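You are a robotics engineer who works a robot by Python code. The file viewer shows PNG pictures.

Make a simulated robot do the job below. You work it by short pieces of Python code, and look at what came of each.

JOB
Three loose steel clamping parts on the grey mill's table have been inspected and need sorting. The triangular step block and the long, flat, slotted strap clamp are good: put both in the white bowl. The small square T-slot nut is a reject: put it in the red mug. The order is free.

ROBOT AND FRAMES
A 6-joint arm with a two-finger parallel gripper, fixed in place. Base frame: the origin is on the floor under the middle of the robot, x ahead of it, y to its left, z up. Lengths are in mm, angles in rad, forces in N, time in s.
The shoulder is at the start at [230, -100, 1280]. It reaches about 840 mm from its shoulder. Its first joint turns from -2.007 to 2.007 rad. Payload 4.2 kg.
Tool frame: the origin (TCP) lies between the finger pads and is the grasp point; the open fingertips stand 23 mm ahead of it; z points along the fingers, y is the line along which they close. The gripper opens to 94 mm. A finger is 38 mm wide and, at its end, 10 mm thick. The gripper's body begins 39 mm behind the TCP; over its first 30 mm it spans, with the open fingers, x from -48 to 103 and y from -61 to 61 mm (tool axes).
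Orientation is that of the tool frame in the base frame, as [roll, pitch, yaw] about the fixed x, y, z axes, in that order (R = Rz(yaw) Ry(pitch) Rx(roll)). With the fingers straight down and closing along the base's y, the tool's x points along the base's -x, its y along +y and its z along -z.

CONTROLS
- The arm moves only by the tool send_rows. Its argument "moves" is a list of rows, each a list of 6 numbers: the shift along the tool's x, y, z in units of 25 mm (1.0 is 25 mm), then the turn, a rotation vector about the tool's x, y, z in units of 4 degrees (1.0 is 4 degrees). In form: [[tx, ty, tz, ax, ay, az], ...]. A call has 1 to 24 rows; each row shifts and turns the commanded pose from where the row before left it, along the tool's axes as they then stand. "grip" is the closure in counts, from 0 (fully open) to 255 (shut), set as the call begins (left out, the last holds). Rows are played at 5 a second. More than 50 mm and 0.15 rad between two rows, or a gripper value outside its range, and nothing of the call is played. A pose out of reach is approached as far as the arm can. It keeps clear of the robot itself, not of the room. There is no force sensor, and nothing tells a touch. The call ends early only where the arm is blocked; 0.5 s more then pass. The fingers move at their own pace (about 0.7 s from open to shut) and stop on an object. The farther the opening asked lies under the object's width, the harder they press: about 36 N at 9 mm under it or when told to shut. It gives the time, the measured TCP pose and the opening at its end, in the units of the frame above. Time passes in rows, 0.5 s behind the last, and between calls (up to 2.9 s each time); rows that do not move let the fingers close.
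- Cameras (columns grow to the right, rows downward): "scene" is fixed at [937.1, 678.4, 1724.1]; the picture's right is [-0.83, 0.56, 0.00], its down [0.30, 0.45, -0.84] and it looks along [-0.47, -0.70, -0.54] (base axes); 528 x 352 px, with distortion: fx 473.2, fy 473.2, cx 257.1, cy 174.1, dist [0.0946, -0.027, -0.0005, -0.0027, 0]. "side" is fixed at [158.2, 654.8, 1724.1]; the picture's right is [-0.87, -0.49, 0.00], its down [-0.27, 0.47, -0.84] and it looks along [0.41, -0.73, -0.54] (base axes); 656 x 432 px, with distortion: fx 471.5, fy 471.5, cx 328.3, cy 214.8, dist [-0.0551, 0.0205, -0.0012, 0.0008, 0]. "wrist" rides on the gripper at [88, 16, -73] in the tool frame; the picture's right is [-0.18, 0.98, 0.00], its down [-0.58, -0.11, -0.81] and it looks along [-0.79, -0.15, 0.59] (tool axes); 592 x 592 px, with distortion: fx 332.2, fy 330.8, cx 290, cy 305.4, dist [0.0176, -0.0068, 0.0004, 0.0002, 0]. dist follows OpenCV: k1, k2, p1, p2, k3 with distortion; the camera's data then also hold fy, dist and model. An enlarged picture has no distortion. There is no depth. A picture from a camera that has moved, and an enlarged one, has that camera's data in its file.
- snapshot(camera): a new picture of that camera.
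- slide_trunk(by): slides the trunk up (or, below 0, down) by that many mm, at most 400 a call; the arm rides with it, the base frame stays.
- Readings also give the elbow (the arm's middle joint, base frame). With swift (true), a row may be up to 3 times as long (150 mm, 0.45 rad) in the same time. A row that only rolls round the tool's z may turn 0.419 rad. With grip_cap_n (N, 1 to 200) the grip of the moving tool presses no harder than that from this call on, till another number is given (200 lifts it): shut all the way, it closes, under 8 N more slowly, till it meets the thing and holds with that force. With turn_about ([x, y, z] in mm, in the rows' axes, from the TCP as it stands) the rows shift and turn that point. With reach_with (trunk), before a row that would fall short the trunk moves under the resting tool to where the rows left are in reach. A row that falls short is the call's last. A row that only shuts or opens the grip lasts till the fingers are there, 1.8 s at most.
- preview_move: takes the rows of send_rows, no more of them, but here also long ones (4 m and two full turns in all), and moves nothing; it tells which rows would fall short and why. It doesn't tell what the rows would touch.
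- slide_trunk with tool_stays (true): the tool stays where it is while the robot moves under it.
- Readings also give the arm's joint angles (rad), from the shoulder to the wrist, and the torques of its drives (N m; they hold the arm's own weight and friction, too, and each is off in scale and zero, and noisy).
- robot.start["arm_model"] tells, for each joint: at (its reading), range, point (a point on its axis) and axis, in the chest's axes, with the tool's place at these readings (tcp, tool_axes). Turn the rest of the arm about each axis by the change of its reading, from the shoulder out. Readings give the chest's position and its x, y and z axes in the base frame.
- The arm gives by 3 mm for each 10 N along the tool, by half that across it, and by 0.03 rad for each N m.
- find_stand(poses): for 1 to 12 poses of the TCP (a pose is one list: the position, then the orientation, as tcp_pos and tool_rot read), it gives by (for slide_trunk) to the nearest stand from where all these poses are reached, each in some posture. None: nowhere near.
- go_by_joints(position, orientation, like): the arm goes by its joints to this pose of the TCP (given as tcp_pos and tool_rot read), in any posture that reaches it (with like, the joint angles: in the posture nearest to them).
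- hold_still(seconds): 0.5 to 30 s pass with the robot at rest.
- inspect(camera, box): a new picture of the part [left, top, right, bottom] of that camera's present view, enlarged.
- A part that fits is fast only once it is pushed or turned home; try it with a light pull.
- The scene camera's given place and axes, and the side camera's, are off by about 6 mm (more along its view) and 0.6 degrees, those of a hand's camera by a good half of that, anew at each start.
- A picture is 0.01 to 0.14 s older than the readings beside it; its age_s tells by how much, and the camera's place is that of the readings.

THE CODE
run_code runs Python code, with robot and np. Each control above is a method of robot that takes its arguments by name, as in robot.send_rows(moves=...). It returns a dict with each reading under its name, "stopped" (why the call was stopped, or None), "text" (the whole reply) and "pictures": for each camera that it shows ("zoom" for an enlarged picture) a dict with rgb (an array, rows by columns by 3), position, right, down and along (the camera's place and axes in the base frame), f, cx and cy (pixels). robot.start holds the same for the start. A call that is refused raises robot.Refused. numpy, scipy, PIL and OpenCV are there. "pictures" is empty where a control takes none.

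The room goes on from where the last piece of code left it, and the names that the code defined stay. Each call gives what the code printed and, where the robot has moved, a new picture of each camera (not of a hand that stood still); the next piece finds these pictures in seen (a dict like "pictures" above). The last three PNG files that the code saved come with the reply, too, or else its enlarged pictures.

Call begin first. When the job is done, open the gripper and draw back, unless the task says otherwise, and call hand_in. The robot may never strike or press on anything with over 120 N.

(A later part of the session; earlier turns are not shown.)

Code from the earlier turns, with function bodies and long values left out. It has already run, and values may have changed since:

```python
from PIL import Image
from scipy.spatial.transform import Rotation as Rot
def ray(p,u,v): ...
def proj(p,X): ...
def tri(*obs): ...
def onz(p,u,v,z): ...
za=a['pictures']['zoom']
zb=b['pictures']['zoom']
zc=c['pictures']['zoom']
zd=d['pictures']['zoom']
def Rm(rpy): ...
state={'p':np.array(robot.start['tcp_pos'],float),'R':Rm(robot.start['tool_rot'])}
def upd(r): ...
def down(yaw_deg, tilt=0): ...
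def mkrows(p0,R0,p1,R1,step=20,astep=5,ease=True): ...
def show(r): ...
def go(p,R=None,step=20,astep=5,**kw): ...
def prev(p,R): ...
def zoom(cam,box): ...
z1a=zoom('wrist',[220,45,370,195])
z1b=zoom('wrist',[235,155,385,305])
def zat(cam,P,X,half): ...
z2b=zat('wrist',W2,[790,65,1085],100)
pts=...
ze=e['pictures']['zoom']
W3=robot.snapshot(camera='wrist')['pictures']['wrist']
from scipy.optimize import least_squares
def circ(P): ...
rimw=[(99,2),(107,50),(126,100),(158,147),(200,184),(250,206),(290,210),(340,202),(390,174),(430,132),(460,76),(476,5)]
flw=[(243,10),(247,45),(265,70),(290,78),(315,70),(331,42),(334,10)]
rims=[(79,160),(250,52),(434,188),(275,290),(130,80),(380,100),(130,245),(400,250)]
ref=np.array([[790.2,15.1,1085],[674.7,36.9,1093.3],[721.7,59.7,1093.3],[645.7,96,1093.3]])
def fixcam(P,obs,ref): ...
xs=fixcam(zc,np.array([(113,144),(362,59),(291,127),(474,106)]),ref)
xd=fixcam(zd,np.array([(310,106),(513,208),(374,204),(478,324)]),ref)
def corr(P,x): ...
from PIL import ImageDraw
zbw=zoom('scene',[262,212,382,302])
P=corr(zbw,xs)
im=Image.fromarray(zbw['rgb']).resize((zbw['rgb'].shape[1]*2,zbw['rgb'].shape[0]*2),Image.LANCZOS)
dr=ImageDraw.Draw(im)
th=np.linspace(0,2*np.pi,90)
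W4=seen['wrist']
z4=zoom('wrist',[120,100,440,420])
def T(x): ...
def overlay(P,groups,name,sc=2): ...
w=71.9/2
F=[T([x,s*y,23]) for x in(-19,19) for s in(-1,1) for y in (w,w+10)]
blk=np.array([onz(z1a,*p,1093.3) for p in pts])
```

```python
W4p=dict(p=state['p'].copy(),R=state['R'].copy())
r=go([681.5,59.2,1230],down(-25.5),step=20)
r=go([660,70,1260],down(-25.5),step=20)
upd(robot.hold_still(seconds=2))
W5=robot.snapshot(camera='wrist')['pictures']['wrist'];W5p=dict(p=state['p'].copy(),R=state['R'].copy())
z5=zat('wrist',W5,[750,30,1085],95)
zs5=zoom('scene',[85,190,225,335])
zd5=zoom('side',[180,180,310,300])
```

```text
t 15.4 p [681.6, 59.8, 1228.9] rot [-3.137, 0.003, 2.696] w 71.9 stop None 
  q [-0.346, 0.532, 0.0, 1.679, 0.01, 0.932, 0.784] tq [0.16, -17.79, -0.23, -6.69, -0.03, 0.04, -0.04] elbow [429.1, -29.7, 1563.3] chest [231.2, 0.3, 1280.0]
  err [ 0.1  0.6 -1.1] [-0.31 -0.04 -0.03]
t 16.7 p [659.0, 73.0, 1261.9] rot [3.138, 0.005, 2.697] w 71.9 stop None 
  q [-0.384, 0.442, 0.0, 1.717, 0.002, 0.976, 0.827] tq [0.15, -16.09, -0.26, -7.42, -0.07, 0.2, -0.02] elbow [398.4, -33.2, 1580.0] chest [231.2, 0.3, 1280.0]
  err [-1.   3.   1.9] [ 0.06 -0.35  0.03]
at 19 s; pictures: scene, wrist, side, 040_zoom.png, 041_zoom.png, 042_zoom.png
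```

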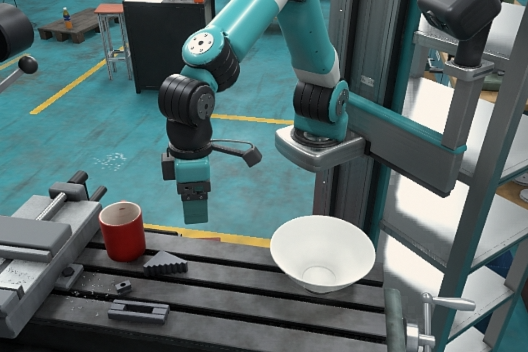

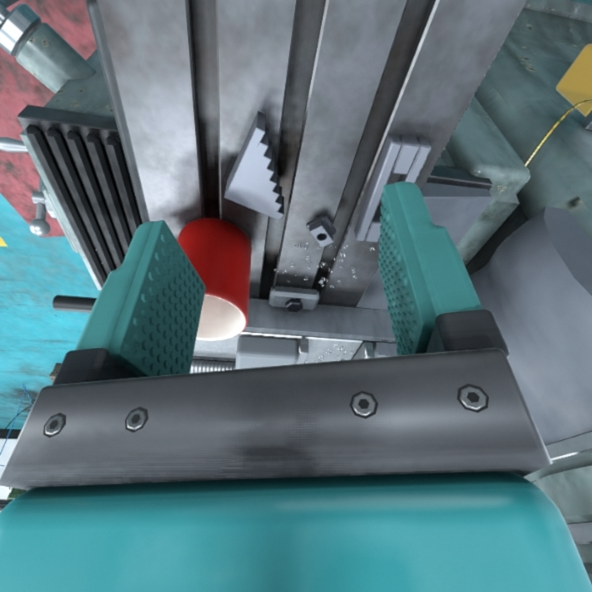

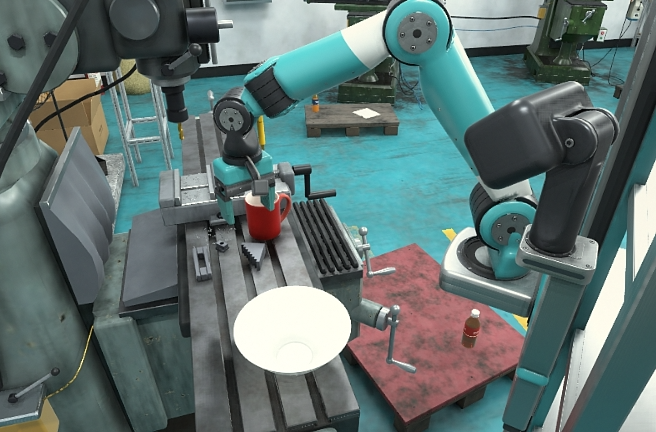

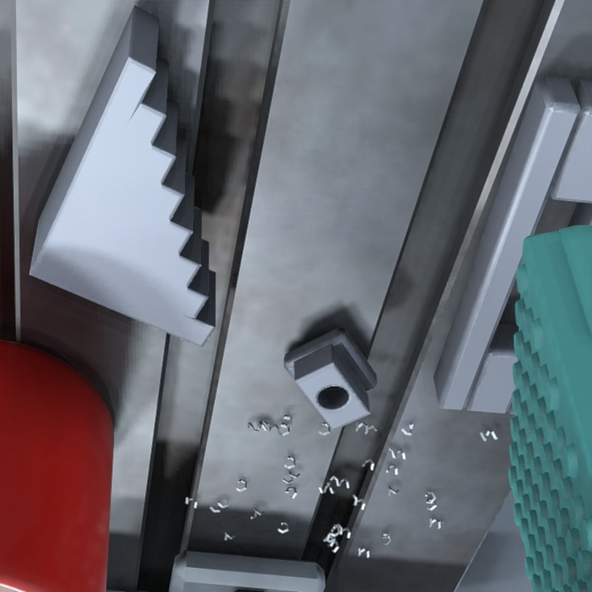

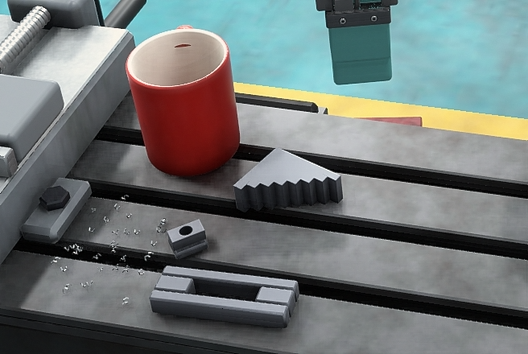

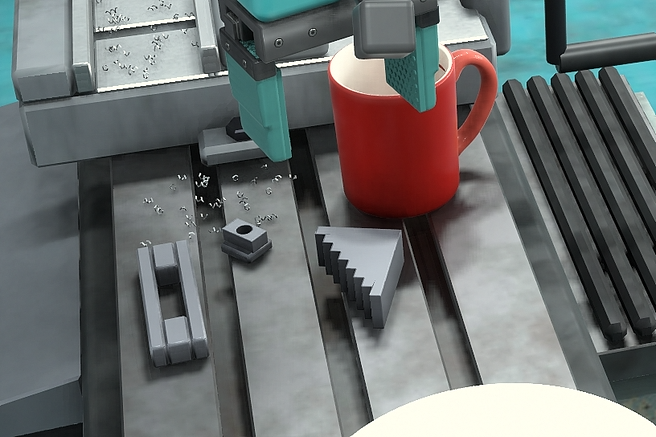

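```python
def wc(P,x):
    C=np.c_[P['right'],P['down'],P['along']];Q=dict(P);C2=C@Rot.from_rotvec(x[:3]).as_matrix()
    Q['right'],Q['down'],Q['along']=C2.T;Q['position']=P['position']+C@x[3:6];return Q
R4=W4p['R']
def intool(P):
    Q=dict(P);Q['position']=np.array([88,16,-73.])
    for k in('right','down','along'):Q[k]=R4.T@P[k]
    return Q
h=lambda u,v:(u/2-.5,v/2-.5)
obs={'hole':[(z1b,105.5,356),(z2b,64,338),(z4,*h(782,770)),(z5,333,397)],
'chip':[(z1b,251,454),(z2b,260,490),(z5,489,435),(z4,*h(929,902))],
'n3':[(z1b,141,389),(z2b,113,385),(z4,*h(839,789)),(z5,370,413)],
'n4':[(z1b,89,393),(z2b,52,391),(z4,*h(782,809)),(z5,331,429)],
'n1':[(z1b,71,322),(z2b,12,285),(z4,*h(724,747)),(z5,296,380)],
'n2':[(z1b,123,317),(z2b,79,277),(z4,*h(781,724)),(z5,333,362)],
'A':[(z4,*h(288,615)),(z5,30,275)],'B':[(z4,*h(577,712)),(z5,202,345)],'B2':[(z4,*h(597,689)),(z5,214,327)],'C':[(z4,*h(440,301)),(z5,130,58)],'C2':[(z4,*h(487,323)),(z5,156,69)]}
X0=np.array([tri(*o)[0] for o in obs.values()])
for k,o in obs.items():print(k,tri(*o))
z4t=intool(z4);W4t=intool(W4)
def res(v):
    x=v[:6];X=v[6:6+X0.size].reshape(-1,3);e=v[6+X0.size:]
    out=[x[:3]/0.006,x[3:]/3]
    for Xi,o in zip(X,obs.values()):
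        for P,u,vv in o:
            oo,d=ray(wc(P,x),u,vv);out.append(np.cross(Xi-oo,d)/1.2)
    # fingertips (e0 half gap, e1 half width), screws
    out.append((proj(wc(z4t,x),[[e[1],-e[0],23],[e[1],e[0],23],[-e[1],-e[0],23]])-np.array([h(165,443),h(973,313),h(319,688)])).ravel()/3)
    out.append([(e[0]-36.5)/1,(e[1]-18.5)/0.7])
    out.append((proj(wc(W4t,x),[[e[2],-e[4],e[3]],[e[2],-e[5],e[3]],[e[2],e[5],e[3]],[e[2],e[4],e[3]]])-np.array([(55,425),(136,419),(364,404),(473,398)])).ravel()/2)
    out.append([(e[2]-25)/10])
    return np.concatenate(out)
sol=least_squares(res,np.r_[np.zeros(6),X0.ravel(),36,19,25,-45,40,20])
xw=sol.x[:6];print(xw.round(4),sol.x[6+X0.size:].round(1),sol.cost)
print(wc(z4t,xw)['position'])
for k,Xi in zip(obs,sol.x[6:6+X0.size].reshape(-1,3)):print(k,Xi.round(1))
print(sol.fun[-17:].round(1))
```

```text
hole (array([ 789.3,   16.4, 1086.1]), [0.9, 0.9, 0.9, 1.8])
chip (array([ 796.2,   52.9, 1124.3]), [3.6, 7.6, 9.1, 11.6])
n3 (array([ 802.1,   22.7, 1086.2]), [0.8, 0.7, 0.7, 1.6])
n4 (array([ 800.9,    9.1, 1086.4]), [1.0, 0.8, 1.2, 1.6])
n1 (array([ 776.6,   10.7, 1085.8]), [0.7, 1.2, 0.8, 1.8])
n2 (array([ 777.7,   23.7, 1085.3]), [0.7, 0.7, 0.6, 1.6])
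A (array([ 694.3,  -19.6, 1097.1]), [0.2, 0.2])
B (array([ 738.9,    4.4, 1099.3]), [0.2, 0.2])
B2 (array([ 735.9,   11. , 1099.4]), [0.3, 0.3])
C (array([ 666.2,   40.1, 1099.4]), [0.3, 0.3])
C2 (array([ 670.2,   44.5, 1103. ]), [0.3, 0.3])
[-1.3700e-02 -1.0000e-04 -2.4000e-03  4.7143e+00 -2.5896e+00  1.8522e+00] [ 37.5  18.9  25.5 -49.3  41.4  22.8] 98.34457756498783
[ 87.17299122  20.63051021 -69.80108143]
hole [ 791.    20.8 1088.5]
chip [ 797.7   56.9 1125.7]
n3 [ 803.6   26.9 1088.8]
n4 [ 802.6   13.5 1088.9]
n1 [ 778.5   15.1 1088.2]
n2 [ 779.4   28.  1087.8]
A [ 701.4  -20.7 1092.1]
B [ 747.2    3.8 1094.3]
B2 [ 744.2   10.4 1094.1]
C [ 674.    38.7 1089.7]
C2 [ 678.3   43.1 1093. ]
[ 0.3 -0.5 -0.1  0.6  0.  -0.4  1.   0.6 -0.  -1.1 -0.1 -0.5  0.   0.6
  0.1  0.8  0.1]
at 19 s; pictures: none, as the robot has not moved
```

```python
obs['chip']=obs['chip'][:3]
X0=np.array([tri(*o)[0] for o in obs.values()])
sol=least_squares(res,np.r_[np.zeros(6),X0.ravel(),36,19,25,-45,40,20])
xw=sol.x[:6];print(xw.round(4),sol.x[6+X0.size:].round(1),sol.cost)
print(wc(z4t,xw)['position'])
for k,Xi in zip(obs,sol.x[6:6+X0.size].reshape(-1,3)):print(k,Xi.round(1),tri(*[(wc(P,xw),u,v) for P,u,v in obs[k]])[1])
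print(sol.fun[-17:].round(1))
for z in (1093,1096):
  for k in ['A','B','B2','C','C2']: print(z,k,[onz(wc(P,xw),u,v,z)[:2].tolist() for P,u,v in obs[k]])
print('side/scene',tri((corr(zs5,xs),279,148),(corr(zd5,xd),402,230)),tri((corr(zs5,xs),234,184),(corr(zd5,xd),318,227)))
```

```text
[-5.3000e-03  1.7000e-03  1.1000e-03  4.2532e+00 -1.8583e+00  4.2581e+00] [ 36.9  18.5  25.7 -48.7  39.8  21.9] 4.6632806106047795
[ 84.92710122  19.73767037 -68.96763607]
hole [ 791.3   20.8 1086.4] [0.7, 0.1, 0.4, 0.6]
chip [ 853.3   48.5 1068.7] [0.4, 0.4, 0.2]
n3 [ 803.8   27.  1086.7] [0.4, 0.2, 0.4, 0.5]
n4 [ 802.8   13.6 1086.7] [0.6, 0.2, 0.5, 0.2]
n1 [ 778.8   15.1 1086. ] [0.5, 0.3, 0.3, 0.7]
n2 [ 779.8   28.  1085.7] [0.4, 0.3, 0.7, 0.6]
A [ 700.5  -18.8 1092.5] [0.1, 0.1]
B [ 745.8    5.1 1094.4] [0.1, 0.1]
B2 [ 742.8   11.7 1094.4] [0.1, 0.1]
C [ 672.6   40.8 1093.4] [0.0, 0.0]
C2 [ 676.7   45.2 1096.7] [0.1, 0.1]
[ 0.3 -0.4  0.1  0.1 -0.  -0.1  0.4  0.  -0.1 -0.5  0.  -0.1  0.1  0.3
 -0.   0.2  0.1]
1093 A [[700.2, -18.4], [700.4, -18.5]]
1093 B [[747.2, 4.0], [746.7, 4.3]]
1093 B2 [[744.2, 10.8], [743.6, 11.0]]
1093 C [[672.8, 40.7], [672.7, 40.7]]
1093 C2 [[678.5, 43.3], [678.0, 43.8]]
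1096 A [[698.3, -15.5], [699.0, -16.7]]
1096 B [[744.3, 6.4], [744.7, 5.9]]
1096 B2 [[741.4, 13.0], [741.7, 12.4]]
1096 C [[671.5, 42.3], [671.6, 41.8]]
1096 C2 [[677.1, 44.9], [676.9, 44.9]]
side/scene (array([ 695.4,  -22.7, 1092.9]), [1.1, 1.1]) (array([ 7.4270e+02, -4.0000e-01,  1.0942e+03]), [0.3, 0.3])
at 19 s; pictures: none, as the robot has not moved
```

```python
# re-correct the fixed cams with calibrated points
ref2=np.array([[791.3,20.8,1086.2],[700.3,-18.5,1093.3],[747,4.2,1093.3],[672.7,40.7,1093.3]])
xs=fixcam(zs5,np.array([(185.5,230),(279,148),(234,184),(342,177)]),ref2)
xd=fixcam(zd5,np.array([(244.5,229.5),(402,230),(318,227),(382,294)]),ref2)
zg1=zoom('scene',[150,120,275,232]);zg2=zoom('side',[200,130,300,235])
def box(x0,x1,y0,y1,z):
    s=np.linspace(0,1,12)
    return [T([x0+(x1-x0)*k,y,z]) for k in s for y in(y0,y1)]+[T([x,y0+(y1-y0)*k,z]) for k in s for x in(x0,x1)]
G=[(box(-48,103,-61,61,-39),(255,0,0)),(box(-26,26,-52,52,-39),(255,255,0)),(box(-19,19,-46,46,23),(0,255,0))]
overlay(corr(zg1,xs),G,'g1.png');overlay(corr(zg2,xd),G,'g2.png')
print('mug',tri((corr(za,xs),226,55),(corr(zb,xd),382,86)))
print(circ([onz(corr(zb,xd),*p,1166) for p in [(329,90),(345,70),(382,60),(420,66),(437,84),(420,106),(382,114),(345,107)]]))
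```

```text
[-0.0039  0.0023  0.0024 -0.4063 -1.4383  0.5555] [[1.9, -0.8], [-1.5, -1.0], [-0.4, 2.1], [-0.2, -0.6]]
[ 3.4000e-03  8.0000e-04 -1.5000e-03  6.4970e-01  7.0220e-01 -1.6127e+00] [[2.2, -0.4], [-0.9, -0.5], [0.3, -0.3], [-1.6, 1.4]]
mug (array([ 748.4,  -83.1, 1164.4]), [0.6, 0.6])
(array([745.9, -82.1]), np.float64(39.4), 0.8)
at 19 s; pictures: g1.png, g2.png
```

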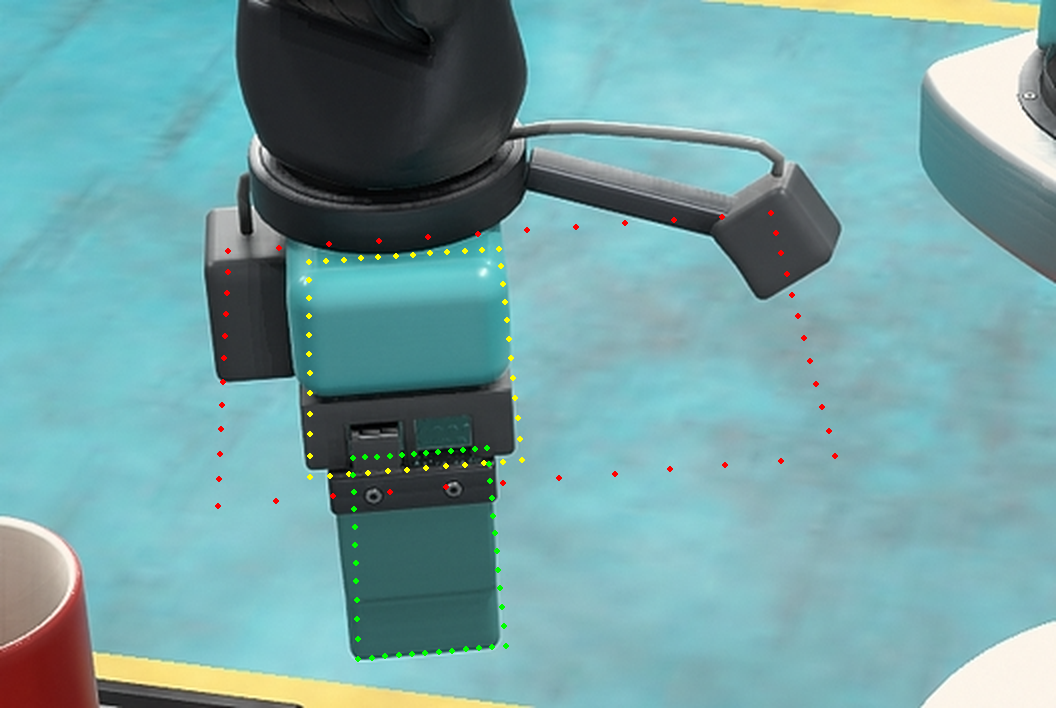

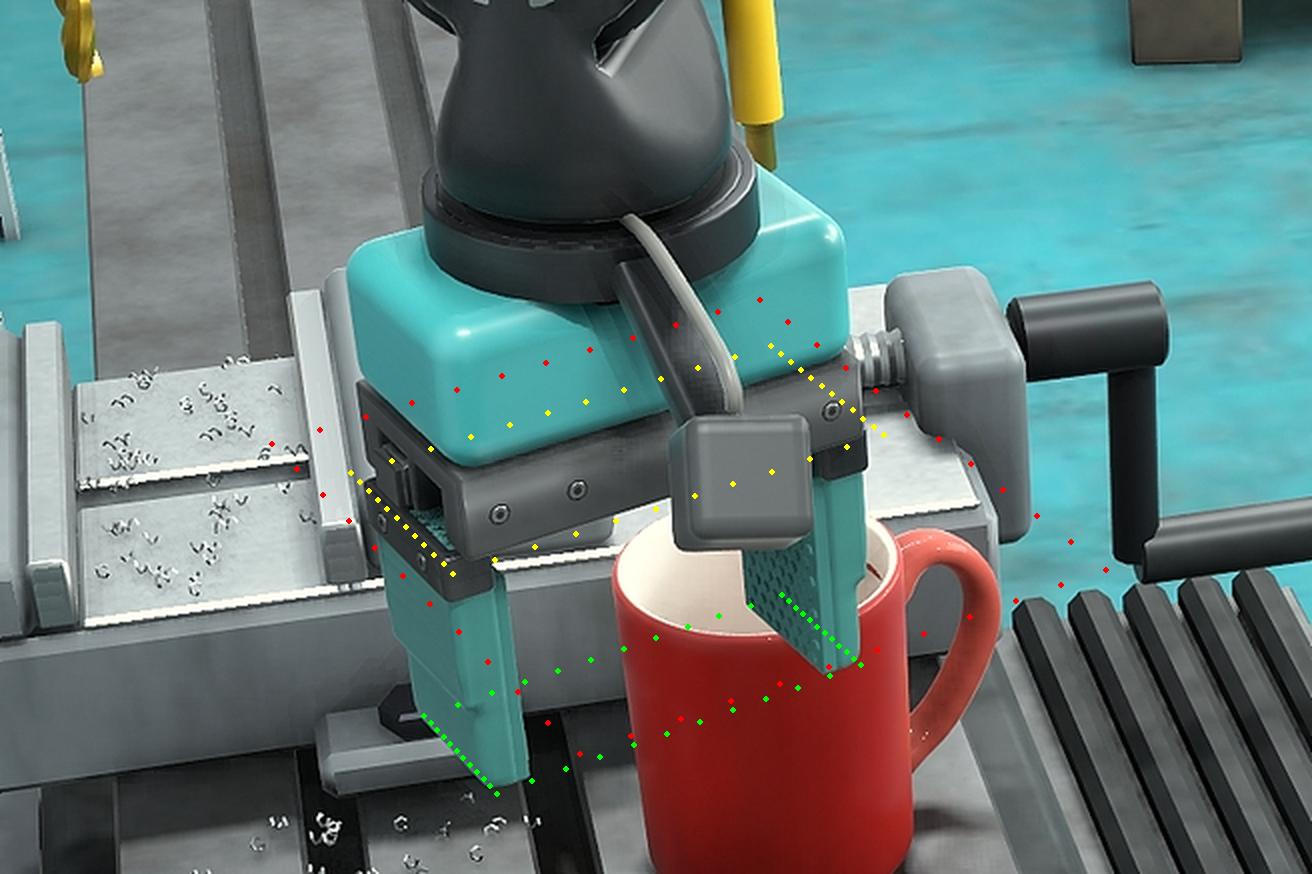

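```python
cmd={'p':np.array([659.7,70.8,1262.2]),'R':down(-25.5)}
def go(p,R=None,step=20,astep=5,**kw):
    if R is None:R=cmd['R']
    p=np.array(p,float)
    rows=mkrows(cmd['p'],cmd['R'],p,R,step,astep)
    ok=True
    for i in range(0,len(rows),24):
        r=upd(robot.send_rows(moves=rows[i:i+24],**kw))
        if r['stopped']:
            print(r['text']);ok=False;break
    if ok: cmd['p']=p.copy();cmd['R']=R.copy()
    else: cmd['p']=state['p'].copy();cmd['R']=state['R'].copy()
    show(r)
    print('  err',(state['p']-p).round(1),np.degrees(Rot.from_matrix(state['R']@R.T).as_rotvec()).round(2))
    if not ok: raise RuntimeError('stopped')
    return r
def grip(g,n=1,**kw):
    r=upd(robot.send_rows(moves=[[0]*6]*n,grip=int(g),**kw));show(r);return r
def cnt(w): return int(round(255*(1-w/94.1)))
yb=-26.4;t_=np.array([np.cos(np.radians(yb)),np.sin(np.radians(yb))]);n_=np.array([-t_[1],t_[0]])
A=np.array([700.3,-18.5]);gb=A+23.2*n_-8*t_;print(gb)
r=go([*gb,1210],down(yb),grip=cnt(66))
r=go([*gb,1150],down(yb),step=15)
z6=zoom('wrist',[130,110,440,420])
blk=np.array([[700.3,-18.5,1093.3],[747,4.2,1093.3],[672.7,40.7,1093.3],[678.3,43.5,1093.3],[744,10.9,1093.3]])
w=33
F=[T([x,s*y,23]) for x in(-19,19) for s in(-1,1) for y in (w,w+10)]
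F2=[f-[0,0,1150-23-1093.3] for f in F]
overlay(wc(z6,xw),[(F,(255,255,0)),(F2,(0,255,0)),(blk,(255,0,0))],'o.png')
Image.fromarray(zoom('scene',[80,170,220,300])['rgb']).save('s.png')
```

```text
[703.44984208   5.83759427]
t 20.5 p [702.1, 7.4, 1209.9] rot [3.137, 0.0, 2.679] w 66.0 stop None 
  q [-0.222, 0.572, 0.0, 1.681, -0.003, 0.887, 0.688] tq [-0.17, -18.02, -0.25, -6.38, 0.12, 0.03, -0.03] elbow [445.1, -49.9, 1554.2] chest [231.1, 0.4, 1280.0]
  err [-1.3  1.6 -0.1] [ 0.24 -0.12 -0.1 ]
t 22.1 p [702.8, 5.5, 1148.2] rot [3.139, 0.0, 2.679] w 66.0 stop None 
  q [-0.22, 0.677, 0.0, 1.724, -0.003, 0.738, 0.684] tq [-0.46, -19.56, -0.2, -6.08, 0.03, 0.12, 0.0] elbow [470.6, -45.7, 1529.8] chest [231.3, 0.3, 1280.0]
  err [-0.6 -0.3 -1.8] [ 0.13 -0.07 -0.1 ]
at 22 s; pictures: scene, wrist, side, o.png, s.png
```

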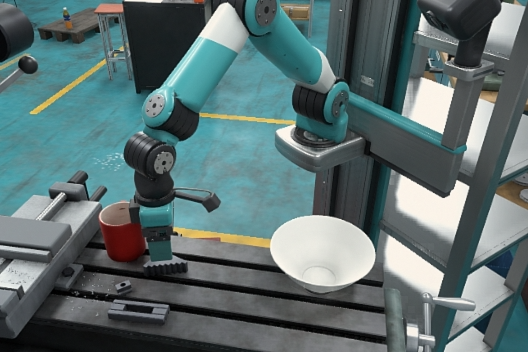

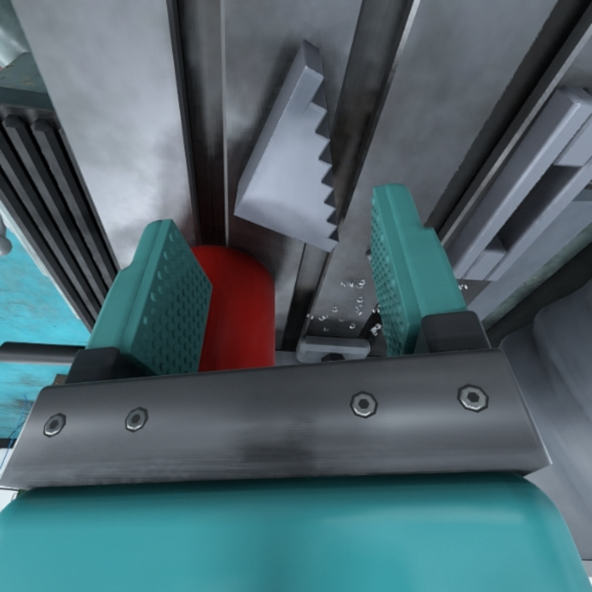

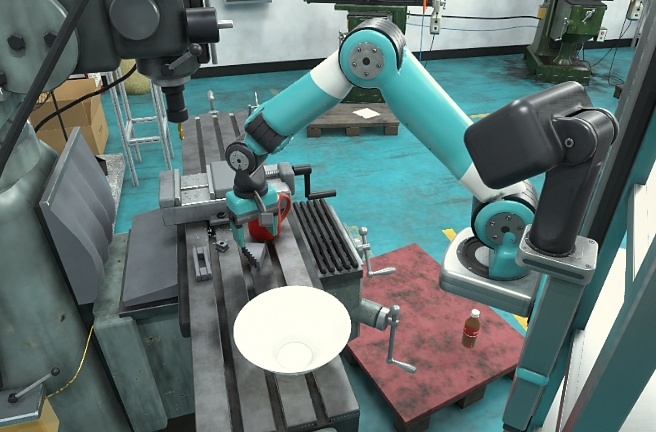

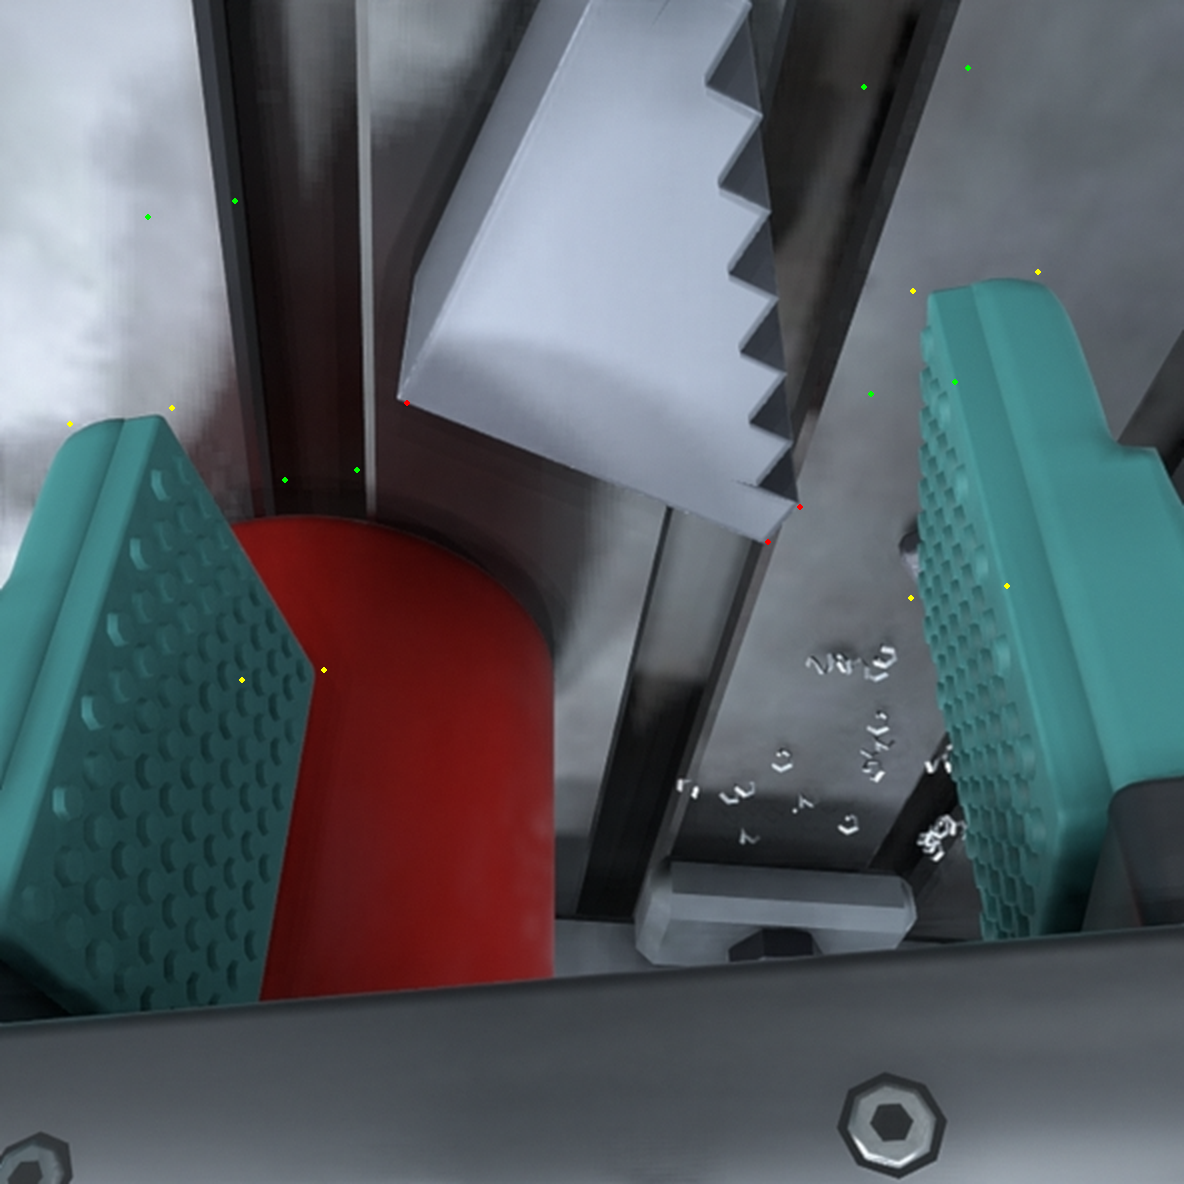

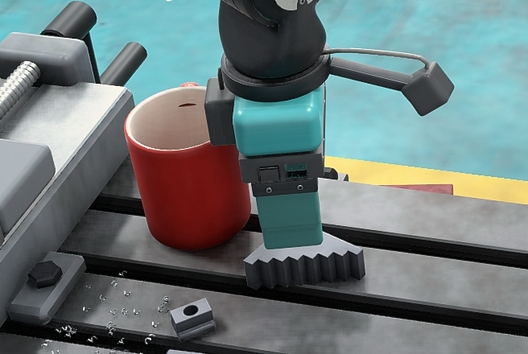

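```python
r=go([*gb,1120],step=10)
r=go([*gb,1098],step=8)
Image.fromarray(zoom('scene',[80,170,220,300])['rgb']).save('s.png')
Image.fromarray(zoom('side',[200,175,310,295])['rgb']).save('d.png')
```

```text
t 23.3 p [703.2, 4.9, 1120.1] rot [3.137, 0.0, 2.679] w 66.0 stop None 
  q [-0.22, 0.733, 0.0, 1.731, -0.003, 0.675, 0.682] tq [-0.33, -19.32, -0.18, -5.65, 0.0, 0.02, 0.0] elbow [484.4, -42.7, 1516.8] chest [231.2, 0.3, 1280.0]
  err [-0.2 -0.9  0.1] [ 0.24 -0.12 -0.1 ]
t 24.7 p [703.0, 6.8, 1098.9] rot [3.137, 0.0, 2.679] w 66.0 stop None 
  q [-0.22, 0.777, 0.0, 1.731, -0.003, 0.632, 0.684] tq [-0.18, -19.12, -0.27, -5.75, -0.01, 0.04, -0.01] elbow [496.3, -41.2, 1501.1] chest [231.2, 0.3, 1280.0]
  err [-0.4  1.   0.9] [ 0.24 -0.12 -0.1 ]
at 25 s; pictures: scene, wrist, side, s.png, d.png
```

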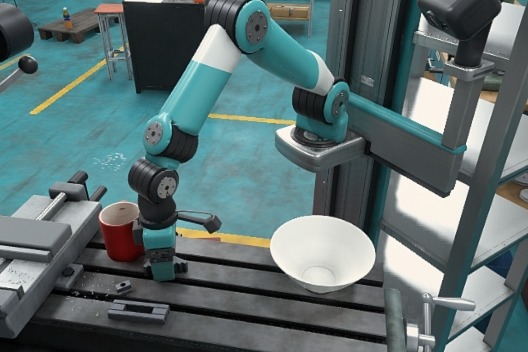

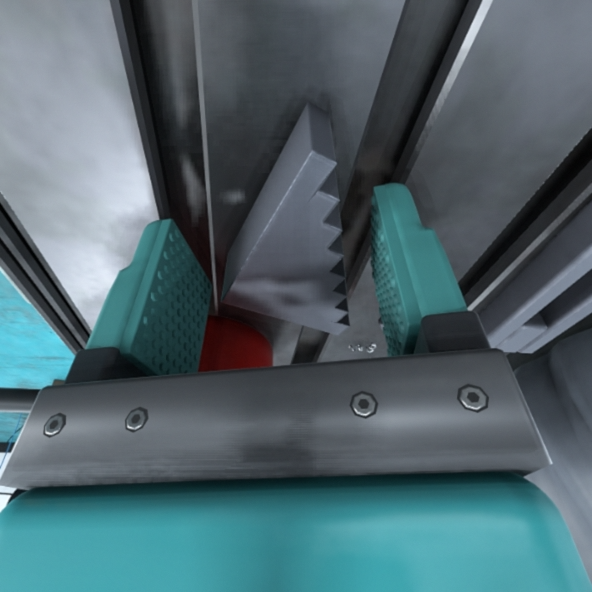

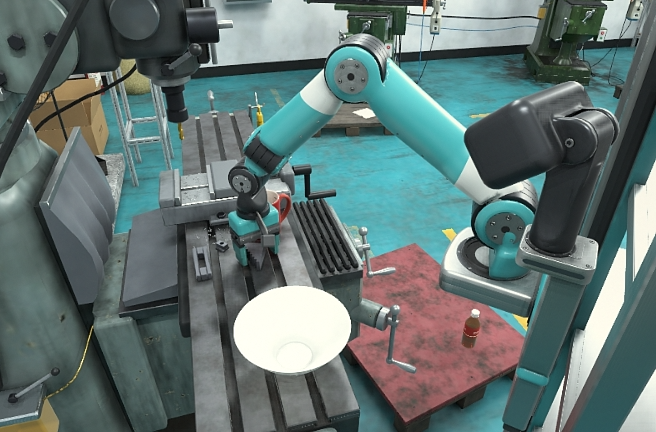

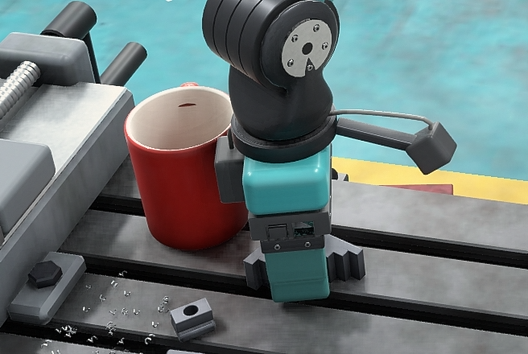

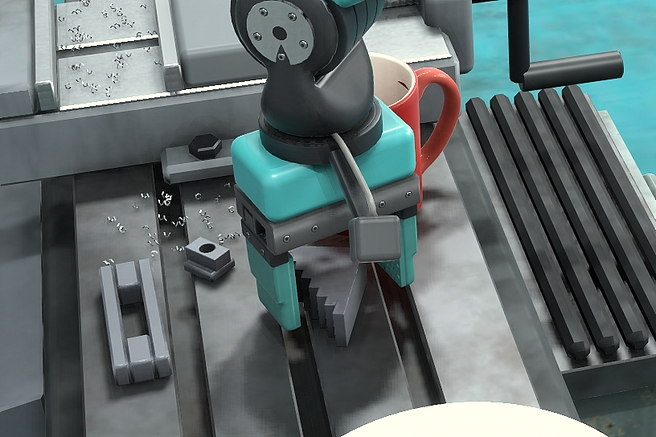

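```python
r=go([*gb,1096],step=8)
grip(255,n=6,grip_cap_n=40)
grip(255,n=2)
Image.fromarray(zoom('wrist',[130,80,440,390])['rgb']).save('w0.png')
r=go([gb[0]-2,gb[1]+3,1118],step=6)
Image.fromarray(zoom('wrist',[130,80,440,390])['rgb']).save('w1.png')
Image.fromarray(zoom('scene',[80,170,220,300])['rgb']).save('s.png')
```

```text
t 25.2 p [701.5, 6.3, 1096.8] rot [3.137, 0.0, 2.679] w 66.0 stop None 
  q [-0.222, 0.778, 0.0, 1.735, -0.003, 0.627, 0.684] tq [-0.49, -19.58, -0.23, -5.44, 0.04, 0.04, 0.01] elbow [496.3, -41.2, 1501.1] chest [231.2, 0.4, 1280.0]
  err [-1.9  0.5  0.8] [ 0.24 -0.12 -0.1 ]
t 27.0 p [701.7, 6.5, 1096.7] rot [3.137, 0.0, 2.679] w 45.5 stop None 
  q [-0.22, 0.778, 0.0, 1.733, -0.005, 0.627, 0.686] tq [-0.32, -19.72, -0.21, -5.58, 0.16, -0.18, 0.0] elbow [496.3, -39.3, 1502.0] chest [231.1, 0.3, 1280.0]
t 27.5 p [701.8, 6.5, 1096.7] rot [3.137, 0.0, 2.679] w 45.5 stop None 
  q [-0.22, 0.778, 0.0, 1.733, -0.003, 0.627, 0.686] tq [-0.29, -19.66, -0.19, -5.45, 0.23, -0.19, -0.03] elbow [496.3, -39.3, 1502.0] chest [231.1, 0.4, 1280.0]
t 29.0 p [700.2, 8.8, 1116.7] rot [3.137, 0.0, 2.679] w 45.5 stop None 
  q [-0.225, 0.737, 0.0, 1.737, -0.003, 0.668, 0.689] tq [0.07, -21.67, -0.24, -6.71, 0.01, 0.17, -0.05] elbow [485.0, -42.0, 1514.6] chest [231.3, 0.3, 1280.0]
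  err [-1.2 -0.  -1.3] [ 0.24 -0.12 -0.1 ]
at 29 s; pictures: scene, wrist, side, w0.png, w1.png, s.png
```

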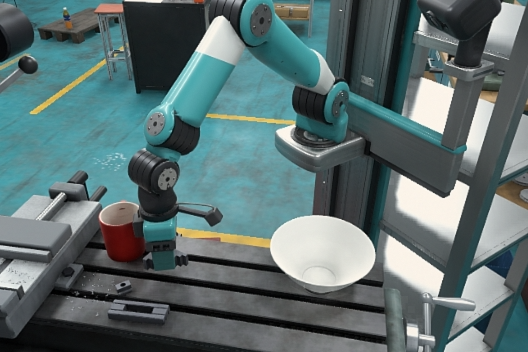

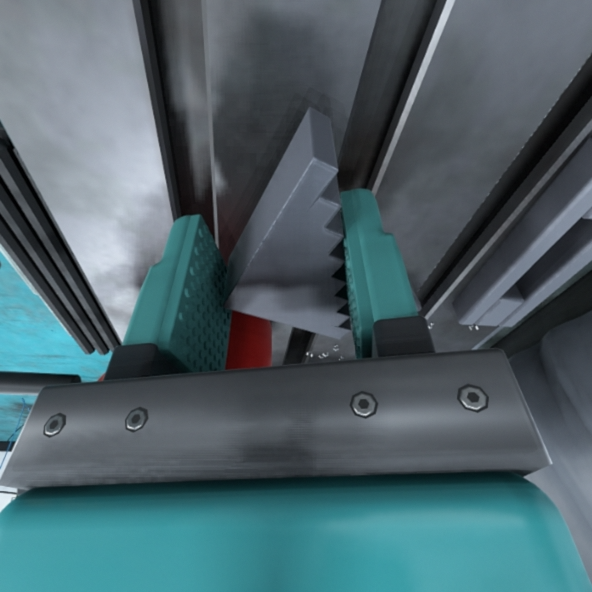

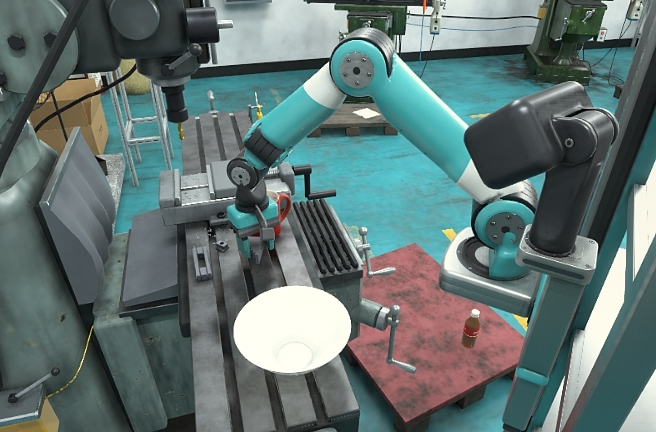

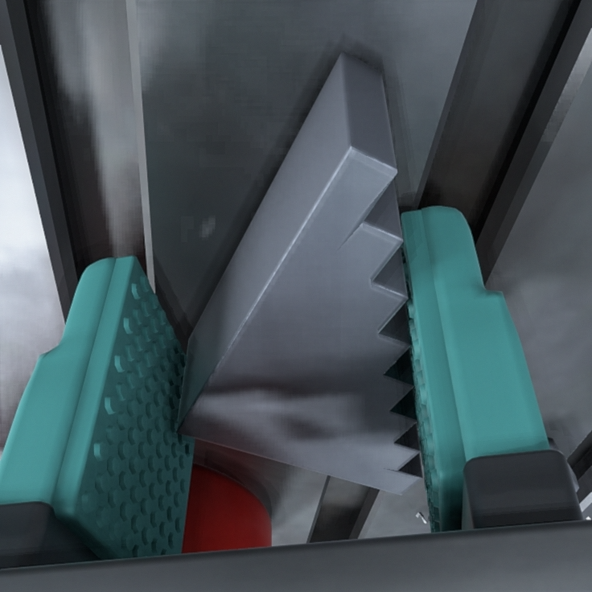

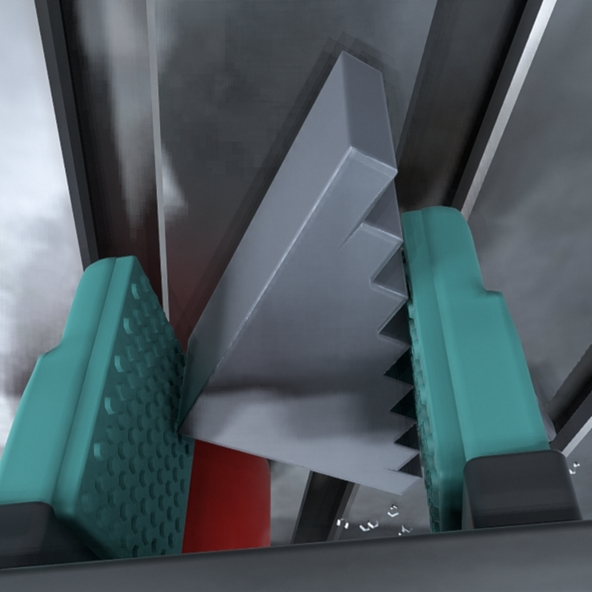

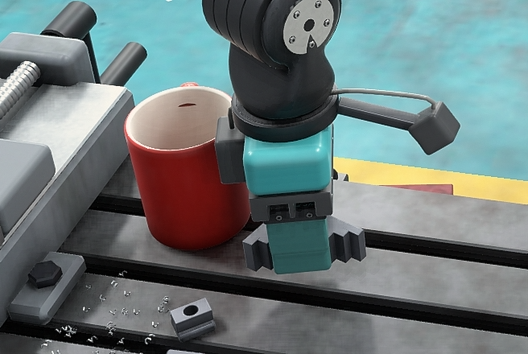

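```python
for z in (1150,1154,1158):
    print(z,circ([onz(wc(W3,xw),*p,z) for p in rimw]),circ([onz(corr(ze,xs),*p,z) for p in rims]))
for z in (1072,1076,1080):
    print(z,circ([onz(wc(W3,xw),*p,z) for p in flw]),circ([onz(corr(ze,xs),*p,z) for p in [(189,260),(205,234),(240,224),(280,236),(300,266)]]))
rel=blk[:,:2]-np.array([701.7,6.5]);rel=np.c_[rel@t_,rel@n_];print(rel.round(1))
def wall(r): return np.interp(r,[0,31,33,42,51,67,81,93],[1075,1075,1078,1087,1096,1115,1135,1154])
best=[]
for dt in np.arange(-10,11):
  for dn in np.arange(-20,5):
    o=np.array([dt,dn])
    zb_=wall(np.linalg.norm(rel+o,axis=1)).max()+28.5
    fg=np.array([[x,y] for x in(-19,19) for y in(-37,37)]);zf_=wall(np.linalg.norm(fg+o,axis=1)).max()+23
    best.append((max(zb_,zf_),zb_,zf_,dt,dn))
best.sort();print(np.round(best[:5],1))
r=go([690,25,1170],step=12)
r=go([670,50,1220],step=15)
```

```text
1150 (array([478.6, 204.8]), np.float64(97.6), 0.58) (array([477.9, 198.7]), np.float64(93.7), 0.88)
1154 (array([477.5, 205.6]), np.float64(95.8), 0.58) (array([481.1, 202.1]), np.float64(93.0), 0.91)
1158 (array([476.4, 206.4]), np.float64(94.0), 0.57) (array([484.3, 205.4]), np.float64(92.4), 0.88)
1072 (array([479.4, 204.6]), np.float64(32.0), 0.44) (array([475.7, 197.1]), np.float64(31.0), 0.22)
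1076 (array([478.6, 205.2]), np.float64(31.6), 0.42) (array([478.5, 200.1]), np.float64(30.8), 0.2)
1080 (array([477.8, 205.8]), np.float64(31.1), 0.43) (array([481.4, 203. ]), np.float64(30.6), 0.21)
[[  9.9 -23. ]
 [ 41.6  18.1]
 [-41.2  17.7]
 [-37.4  22.7]
 [ 35.9  22.7]]
[[ 1.1165e+03  1.1165e+03  1.1159e+03  0.0000e+00 -7.0000e+00]
 [ 1.1168e+03  1.1168e+03  1.1150e+03  0.0000e+00 -6.0000e+00]
 [ 1.1168e+03  1.1163e+03  1.1168e+03  0.0000e+00 -8.0000e+00]
 [ 1.1170e+03  1.1170e+03  1.1163e+03 -1.0000e+00 -7.0000e+00]
 [ 1.1171e+03  1.1171e+03  1.1141e+03  0.0000e+00 -5.0000e+00]]
t 30.8 p [689.8, 24.7, 1169.6] rot [3.137, 0.0, 2.679] w 45.5 stop None 
  q [-0.264, 0.621, 0.0, 1.747, -0.003, 0.771, 0.728] tq [0.01, -20.01, -0.22, -7.12, -0.04, 0.17, -0.05] elbow [454.9, -40.1, 1543.2] chest [231.3, 0.4, 1280.0]
  err [-0.2 -0.3 -0.4] [ 0.24 -0.12 -0.1 ]
t 32.4 p [668.9, 48.4, 1219.9] rot [3.137, 0.0, 2.679] w 45.5 stop None 
  q [-0.326, 0.506, 0.0, 1.761, -0.003, 0.871, 0.792] tq [-0.91, -18.83, -0.18, -7.33, -0.12, 0.1, 0.02] elbow [421.1, -38.3, 1566.4] chest [231.4, 0.3, 1280.0]
  err [-1.1 -1.6 -0.1] [ 0.24 -0.12 -0.1 ]
at 32 s; pictures: scene, wrist, side
```

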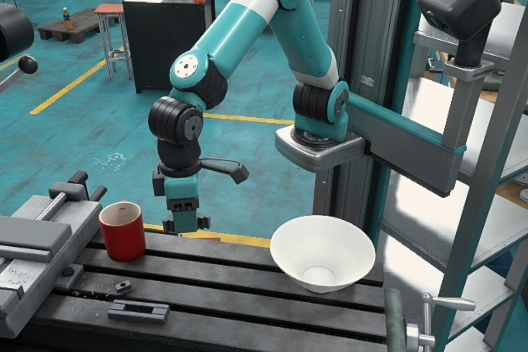

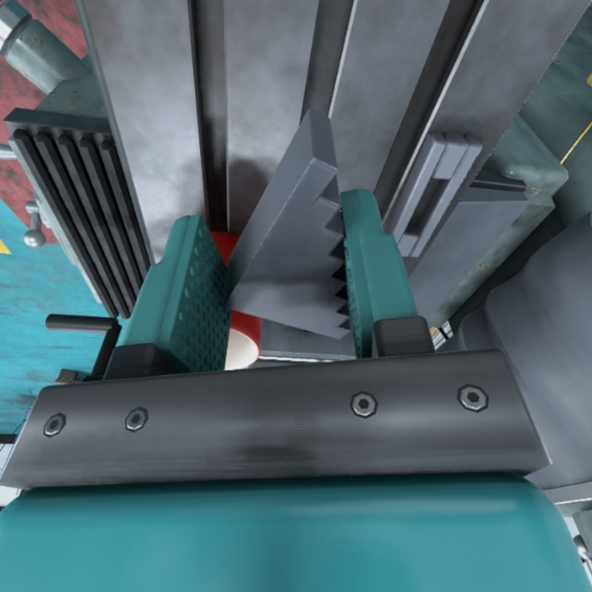

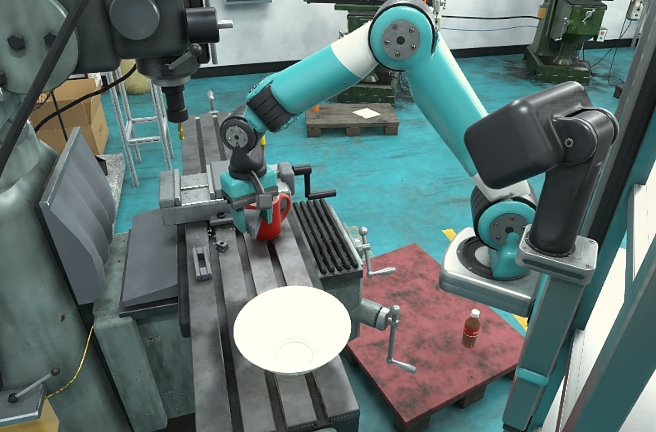

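```python
BC=np.array([478.5,205]);pb=BC-7*n_
r=go([*pb,1220],step=20)
W7=robot.snapshot(camera='wrist')['pictures']['wrist']
def ring(c,rr,z,n=60):
    th=np.linspace(0,2*np.pi,n,endpoint=False);return np.c_[c[0]+rr*np.cos(th),c[1]+rr*np.sin(th),z+0*th]
overlay(wc(W7,xw),[(ring(BC,94,1157),(255,0,0)),(ring(BC,31,1078,30),(0,0,255))],'o.png')
```

```text
t 35.9 p [475.3, 198.0, 1219.0] rot [3.137, 0.0, 2.679] w 45.5 stop None 
  q [-0.883, 0.33, 0.0, 2.061, -0.002, 0.747, 1.347] tq [-0.07, -15.6, -0.18, -7.37, -0.12, 0.17, -0.01] elbow [322.9, 13.1, 1598.0] chest [231.3, 0.3, 1280.0]
  err [-0.1 -0.7 -1. ] [ 0.24 -0.12 -0.1 ]
at 36 s; pictures: scene, wrist, side, o.png
```

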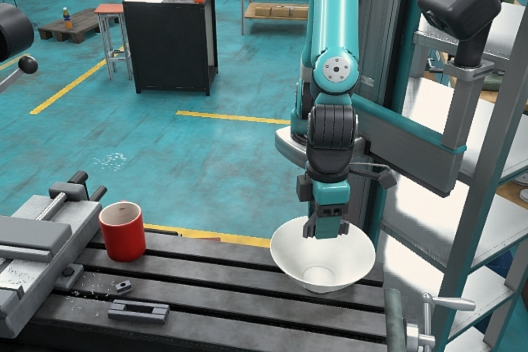

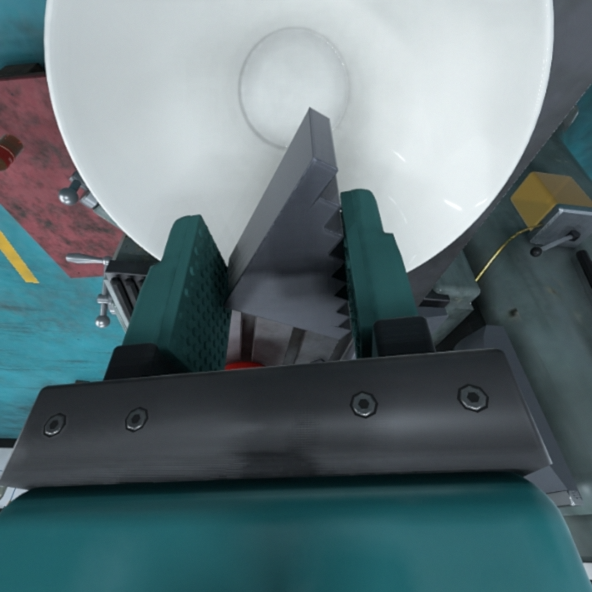

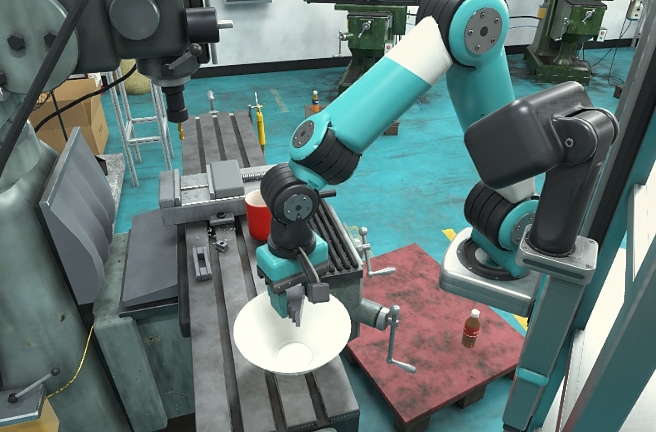

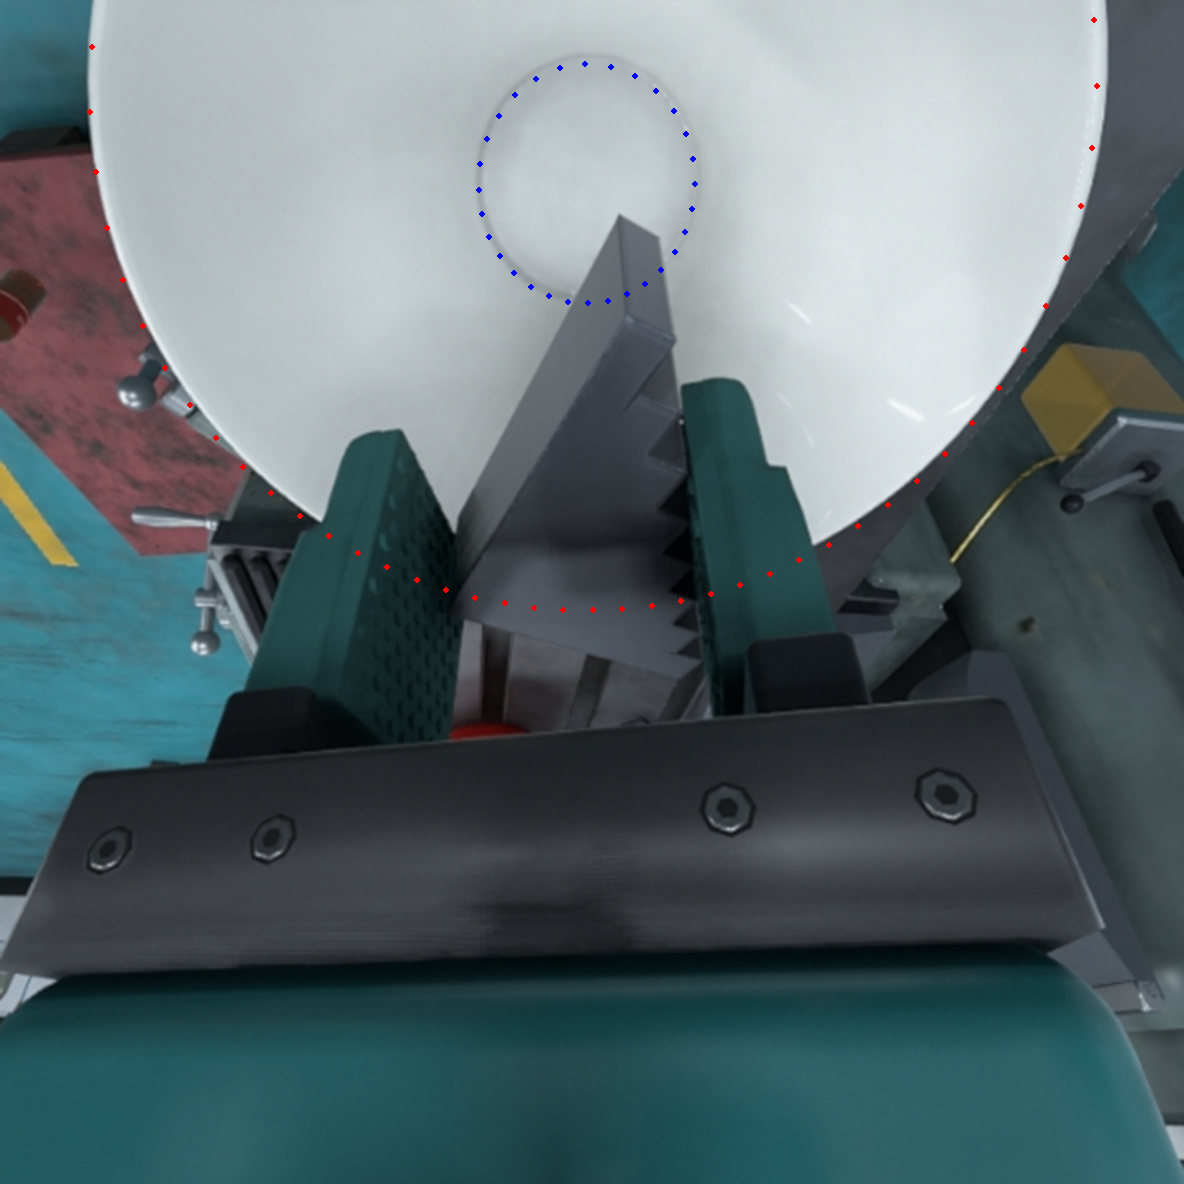

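```python
BC=np.array([478.3,206.2]);pb=BC-7*n_
r=go([*pb,1140],step=15)
for z in (1132,1127,1123,1120):
    r=go([*pb,z],step=5)
Image.fromarray(zoom('side',[225,265,365,385])['rgb']).save('d.png')
```

```text
t 38.0 p [476.1, 200.6, 1139.9] rot [3.137, 0.0, 2.679] w 45.5 stop None 
  q [-0.885, 0.508, 0.0, 2.114, -0.002, 0.518, 1.347] tq [-0.48, -16.55, -0.28, -5.71, -0.06, 0.11, 0.02] elbow [357.3, 54.8, 1571.7] chest [231.3, 0.4, 1280.0]
  err [ 0.9  0.7 -0.1] [ 0.24 -0.12 -0.1 ]
t 39.0 p [476.7, 200.5, 1131.8] rot [3.137, 0.0, 2.679] w 45.5 stop None 
  q [-0.885, 0.529, 0.0, 2.115, -0.002, 0.496, 1.349] tq [-0.66, -16.94, -0.16, -5.75, 0.03, 0.11, 0.04] elbow [360.1, 60.9, 1563.6] chest [231.2, 0.5, 1280.0]
  err [ 1.5  0.6 -0.2] [ 0.24 -0.12 -0.1 ]
t 39.5 p [475.2, 200.7, 1125.9] rot [3.139, 0.0, 2.679] w 45.5 stop None 
  q [-0.885, 0.539, 0.0, 2.121, -0.002, 0.48, 1.347] tq [-0.13, -17.32, -0.23, -5.54, -0.01, 0.03, 0.0] elbow [363.0, 64.4, 1559.5] chest [231.3, 0.5, 1280.0]
  err [ 0.   0.8 -1.1] [ 0.13 -0.07 -0.1 ]
t 40.1 p [476.5, 200.2, 1121.4] rot [3.137, 0.0, 2.679] w 45.5 stop None 
  q [-0.885, 0.55, 0.0, 2.119, -0.002, 0.468, 1.347] tq [-0.13, -16.97, -0.18, -5.18, 0.01, 0.0, -0.03] elbow [365.5, 66.8, 1558.8] chest [231.3, 0.4, 1280.0]
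  err [ 1.3  0.3 -1.6] [ 0.24 -0.12 -0.1 ]
t 40.8 p [477.2, 198.9, 1120.5] rot [3.14, -0.002, 2.677] w 45.5 stop None 
  q [-0.881, 0.553, 0.0, 2.122, -0.003, 0.463, 1.346] tq [-1.08, -16.35, -0.23, -5.05, -0.19, 0.01, -0.07] elbow [367.8, 65.5, 1560.2] chest [231.3, 0.4, 1280.0]
  err [ 2.  -1.   0.5] [ 0.13  0.06 -0.22]
at 41 s; pictures: scene, wrist, side, d.png
```

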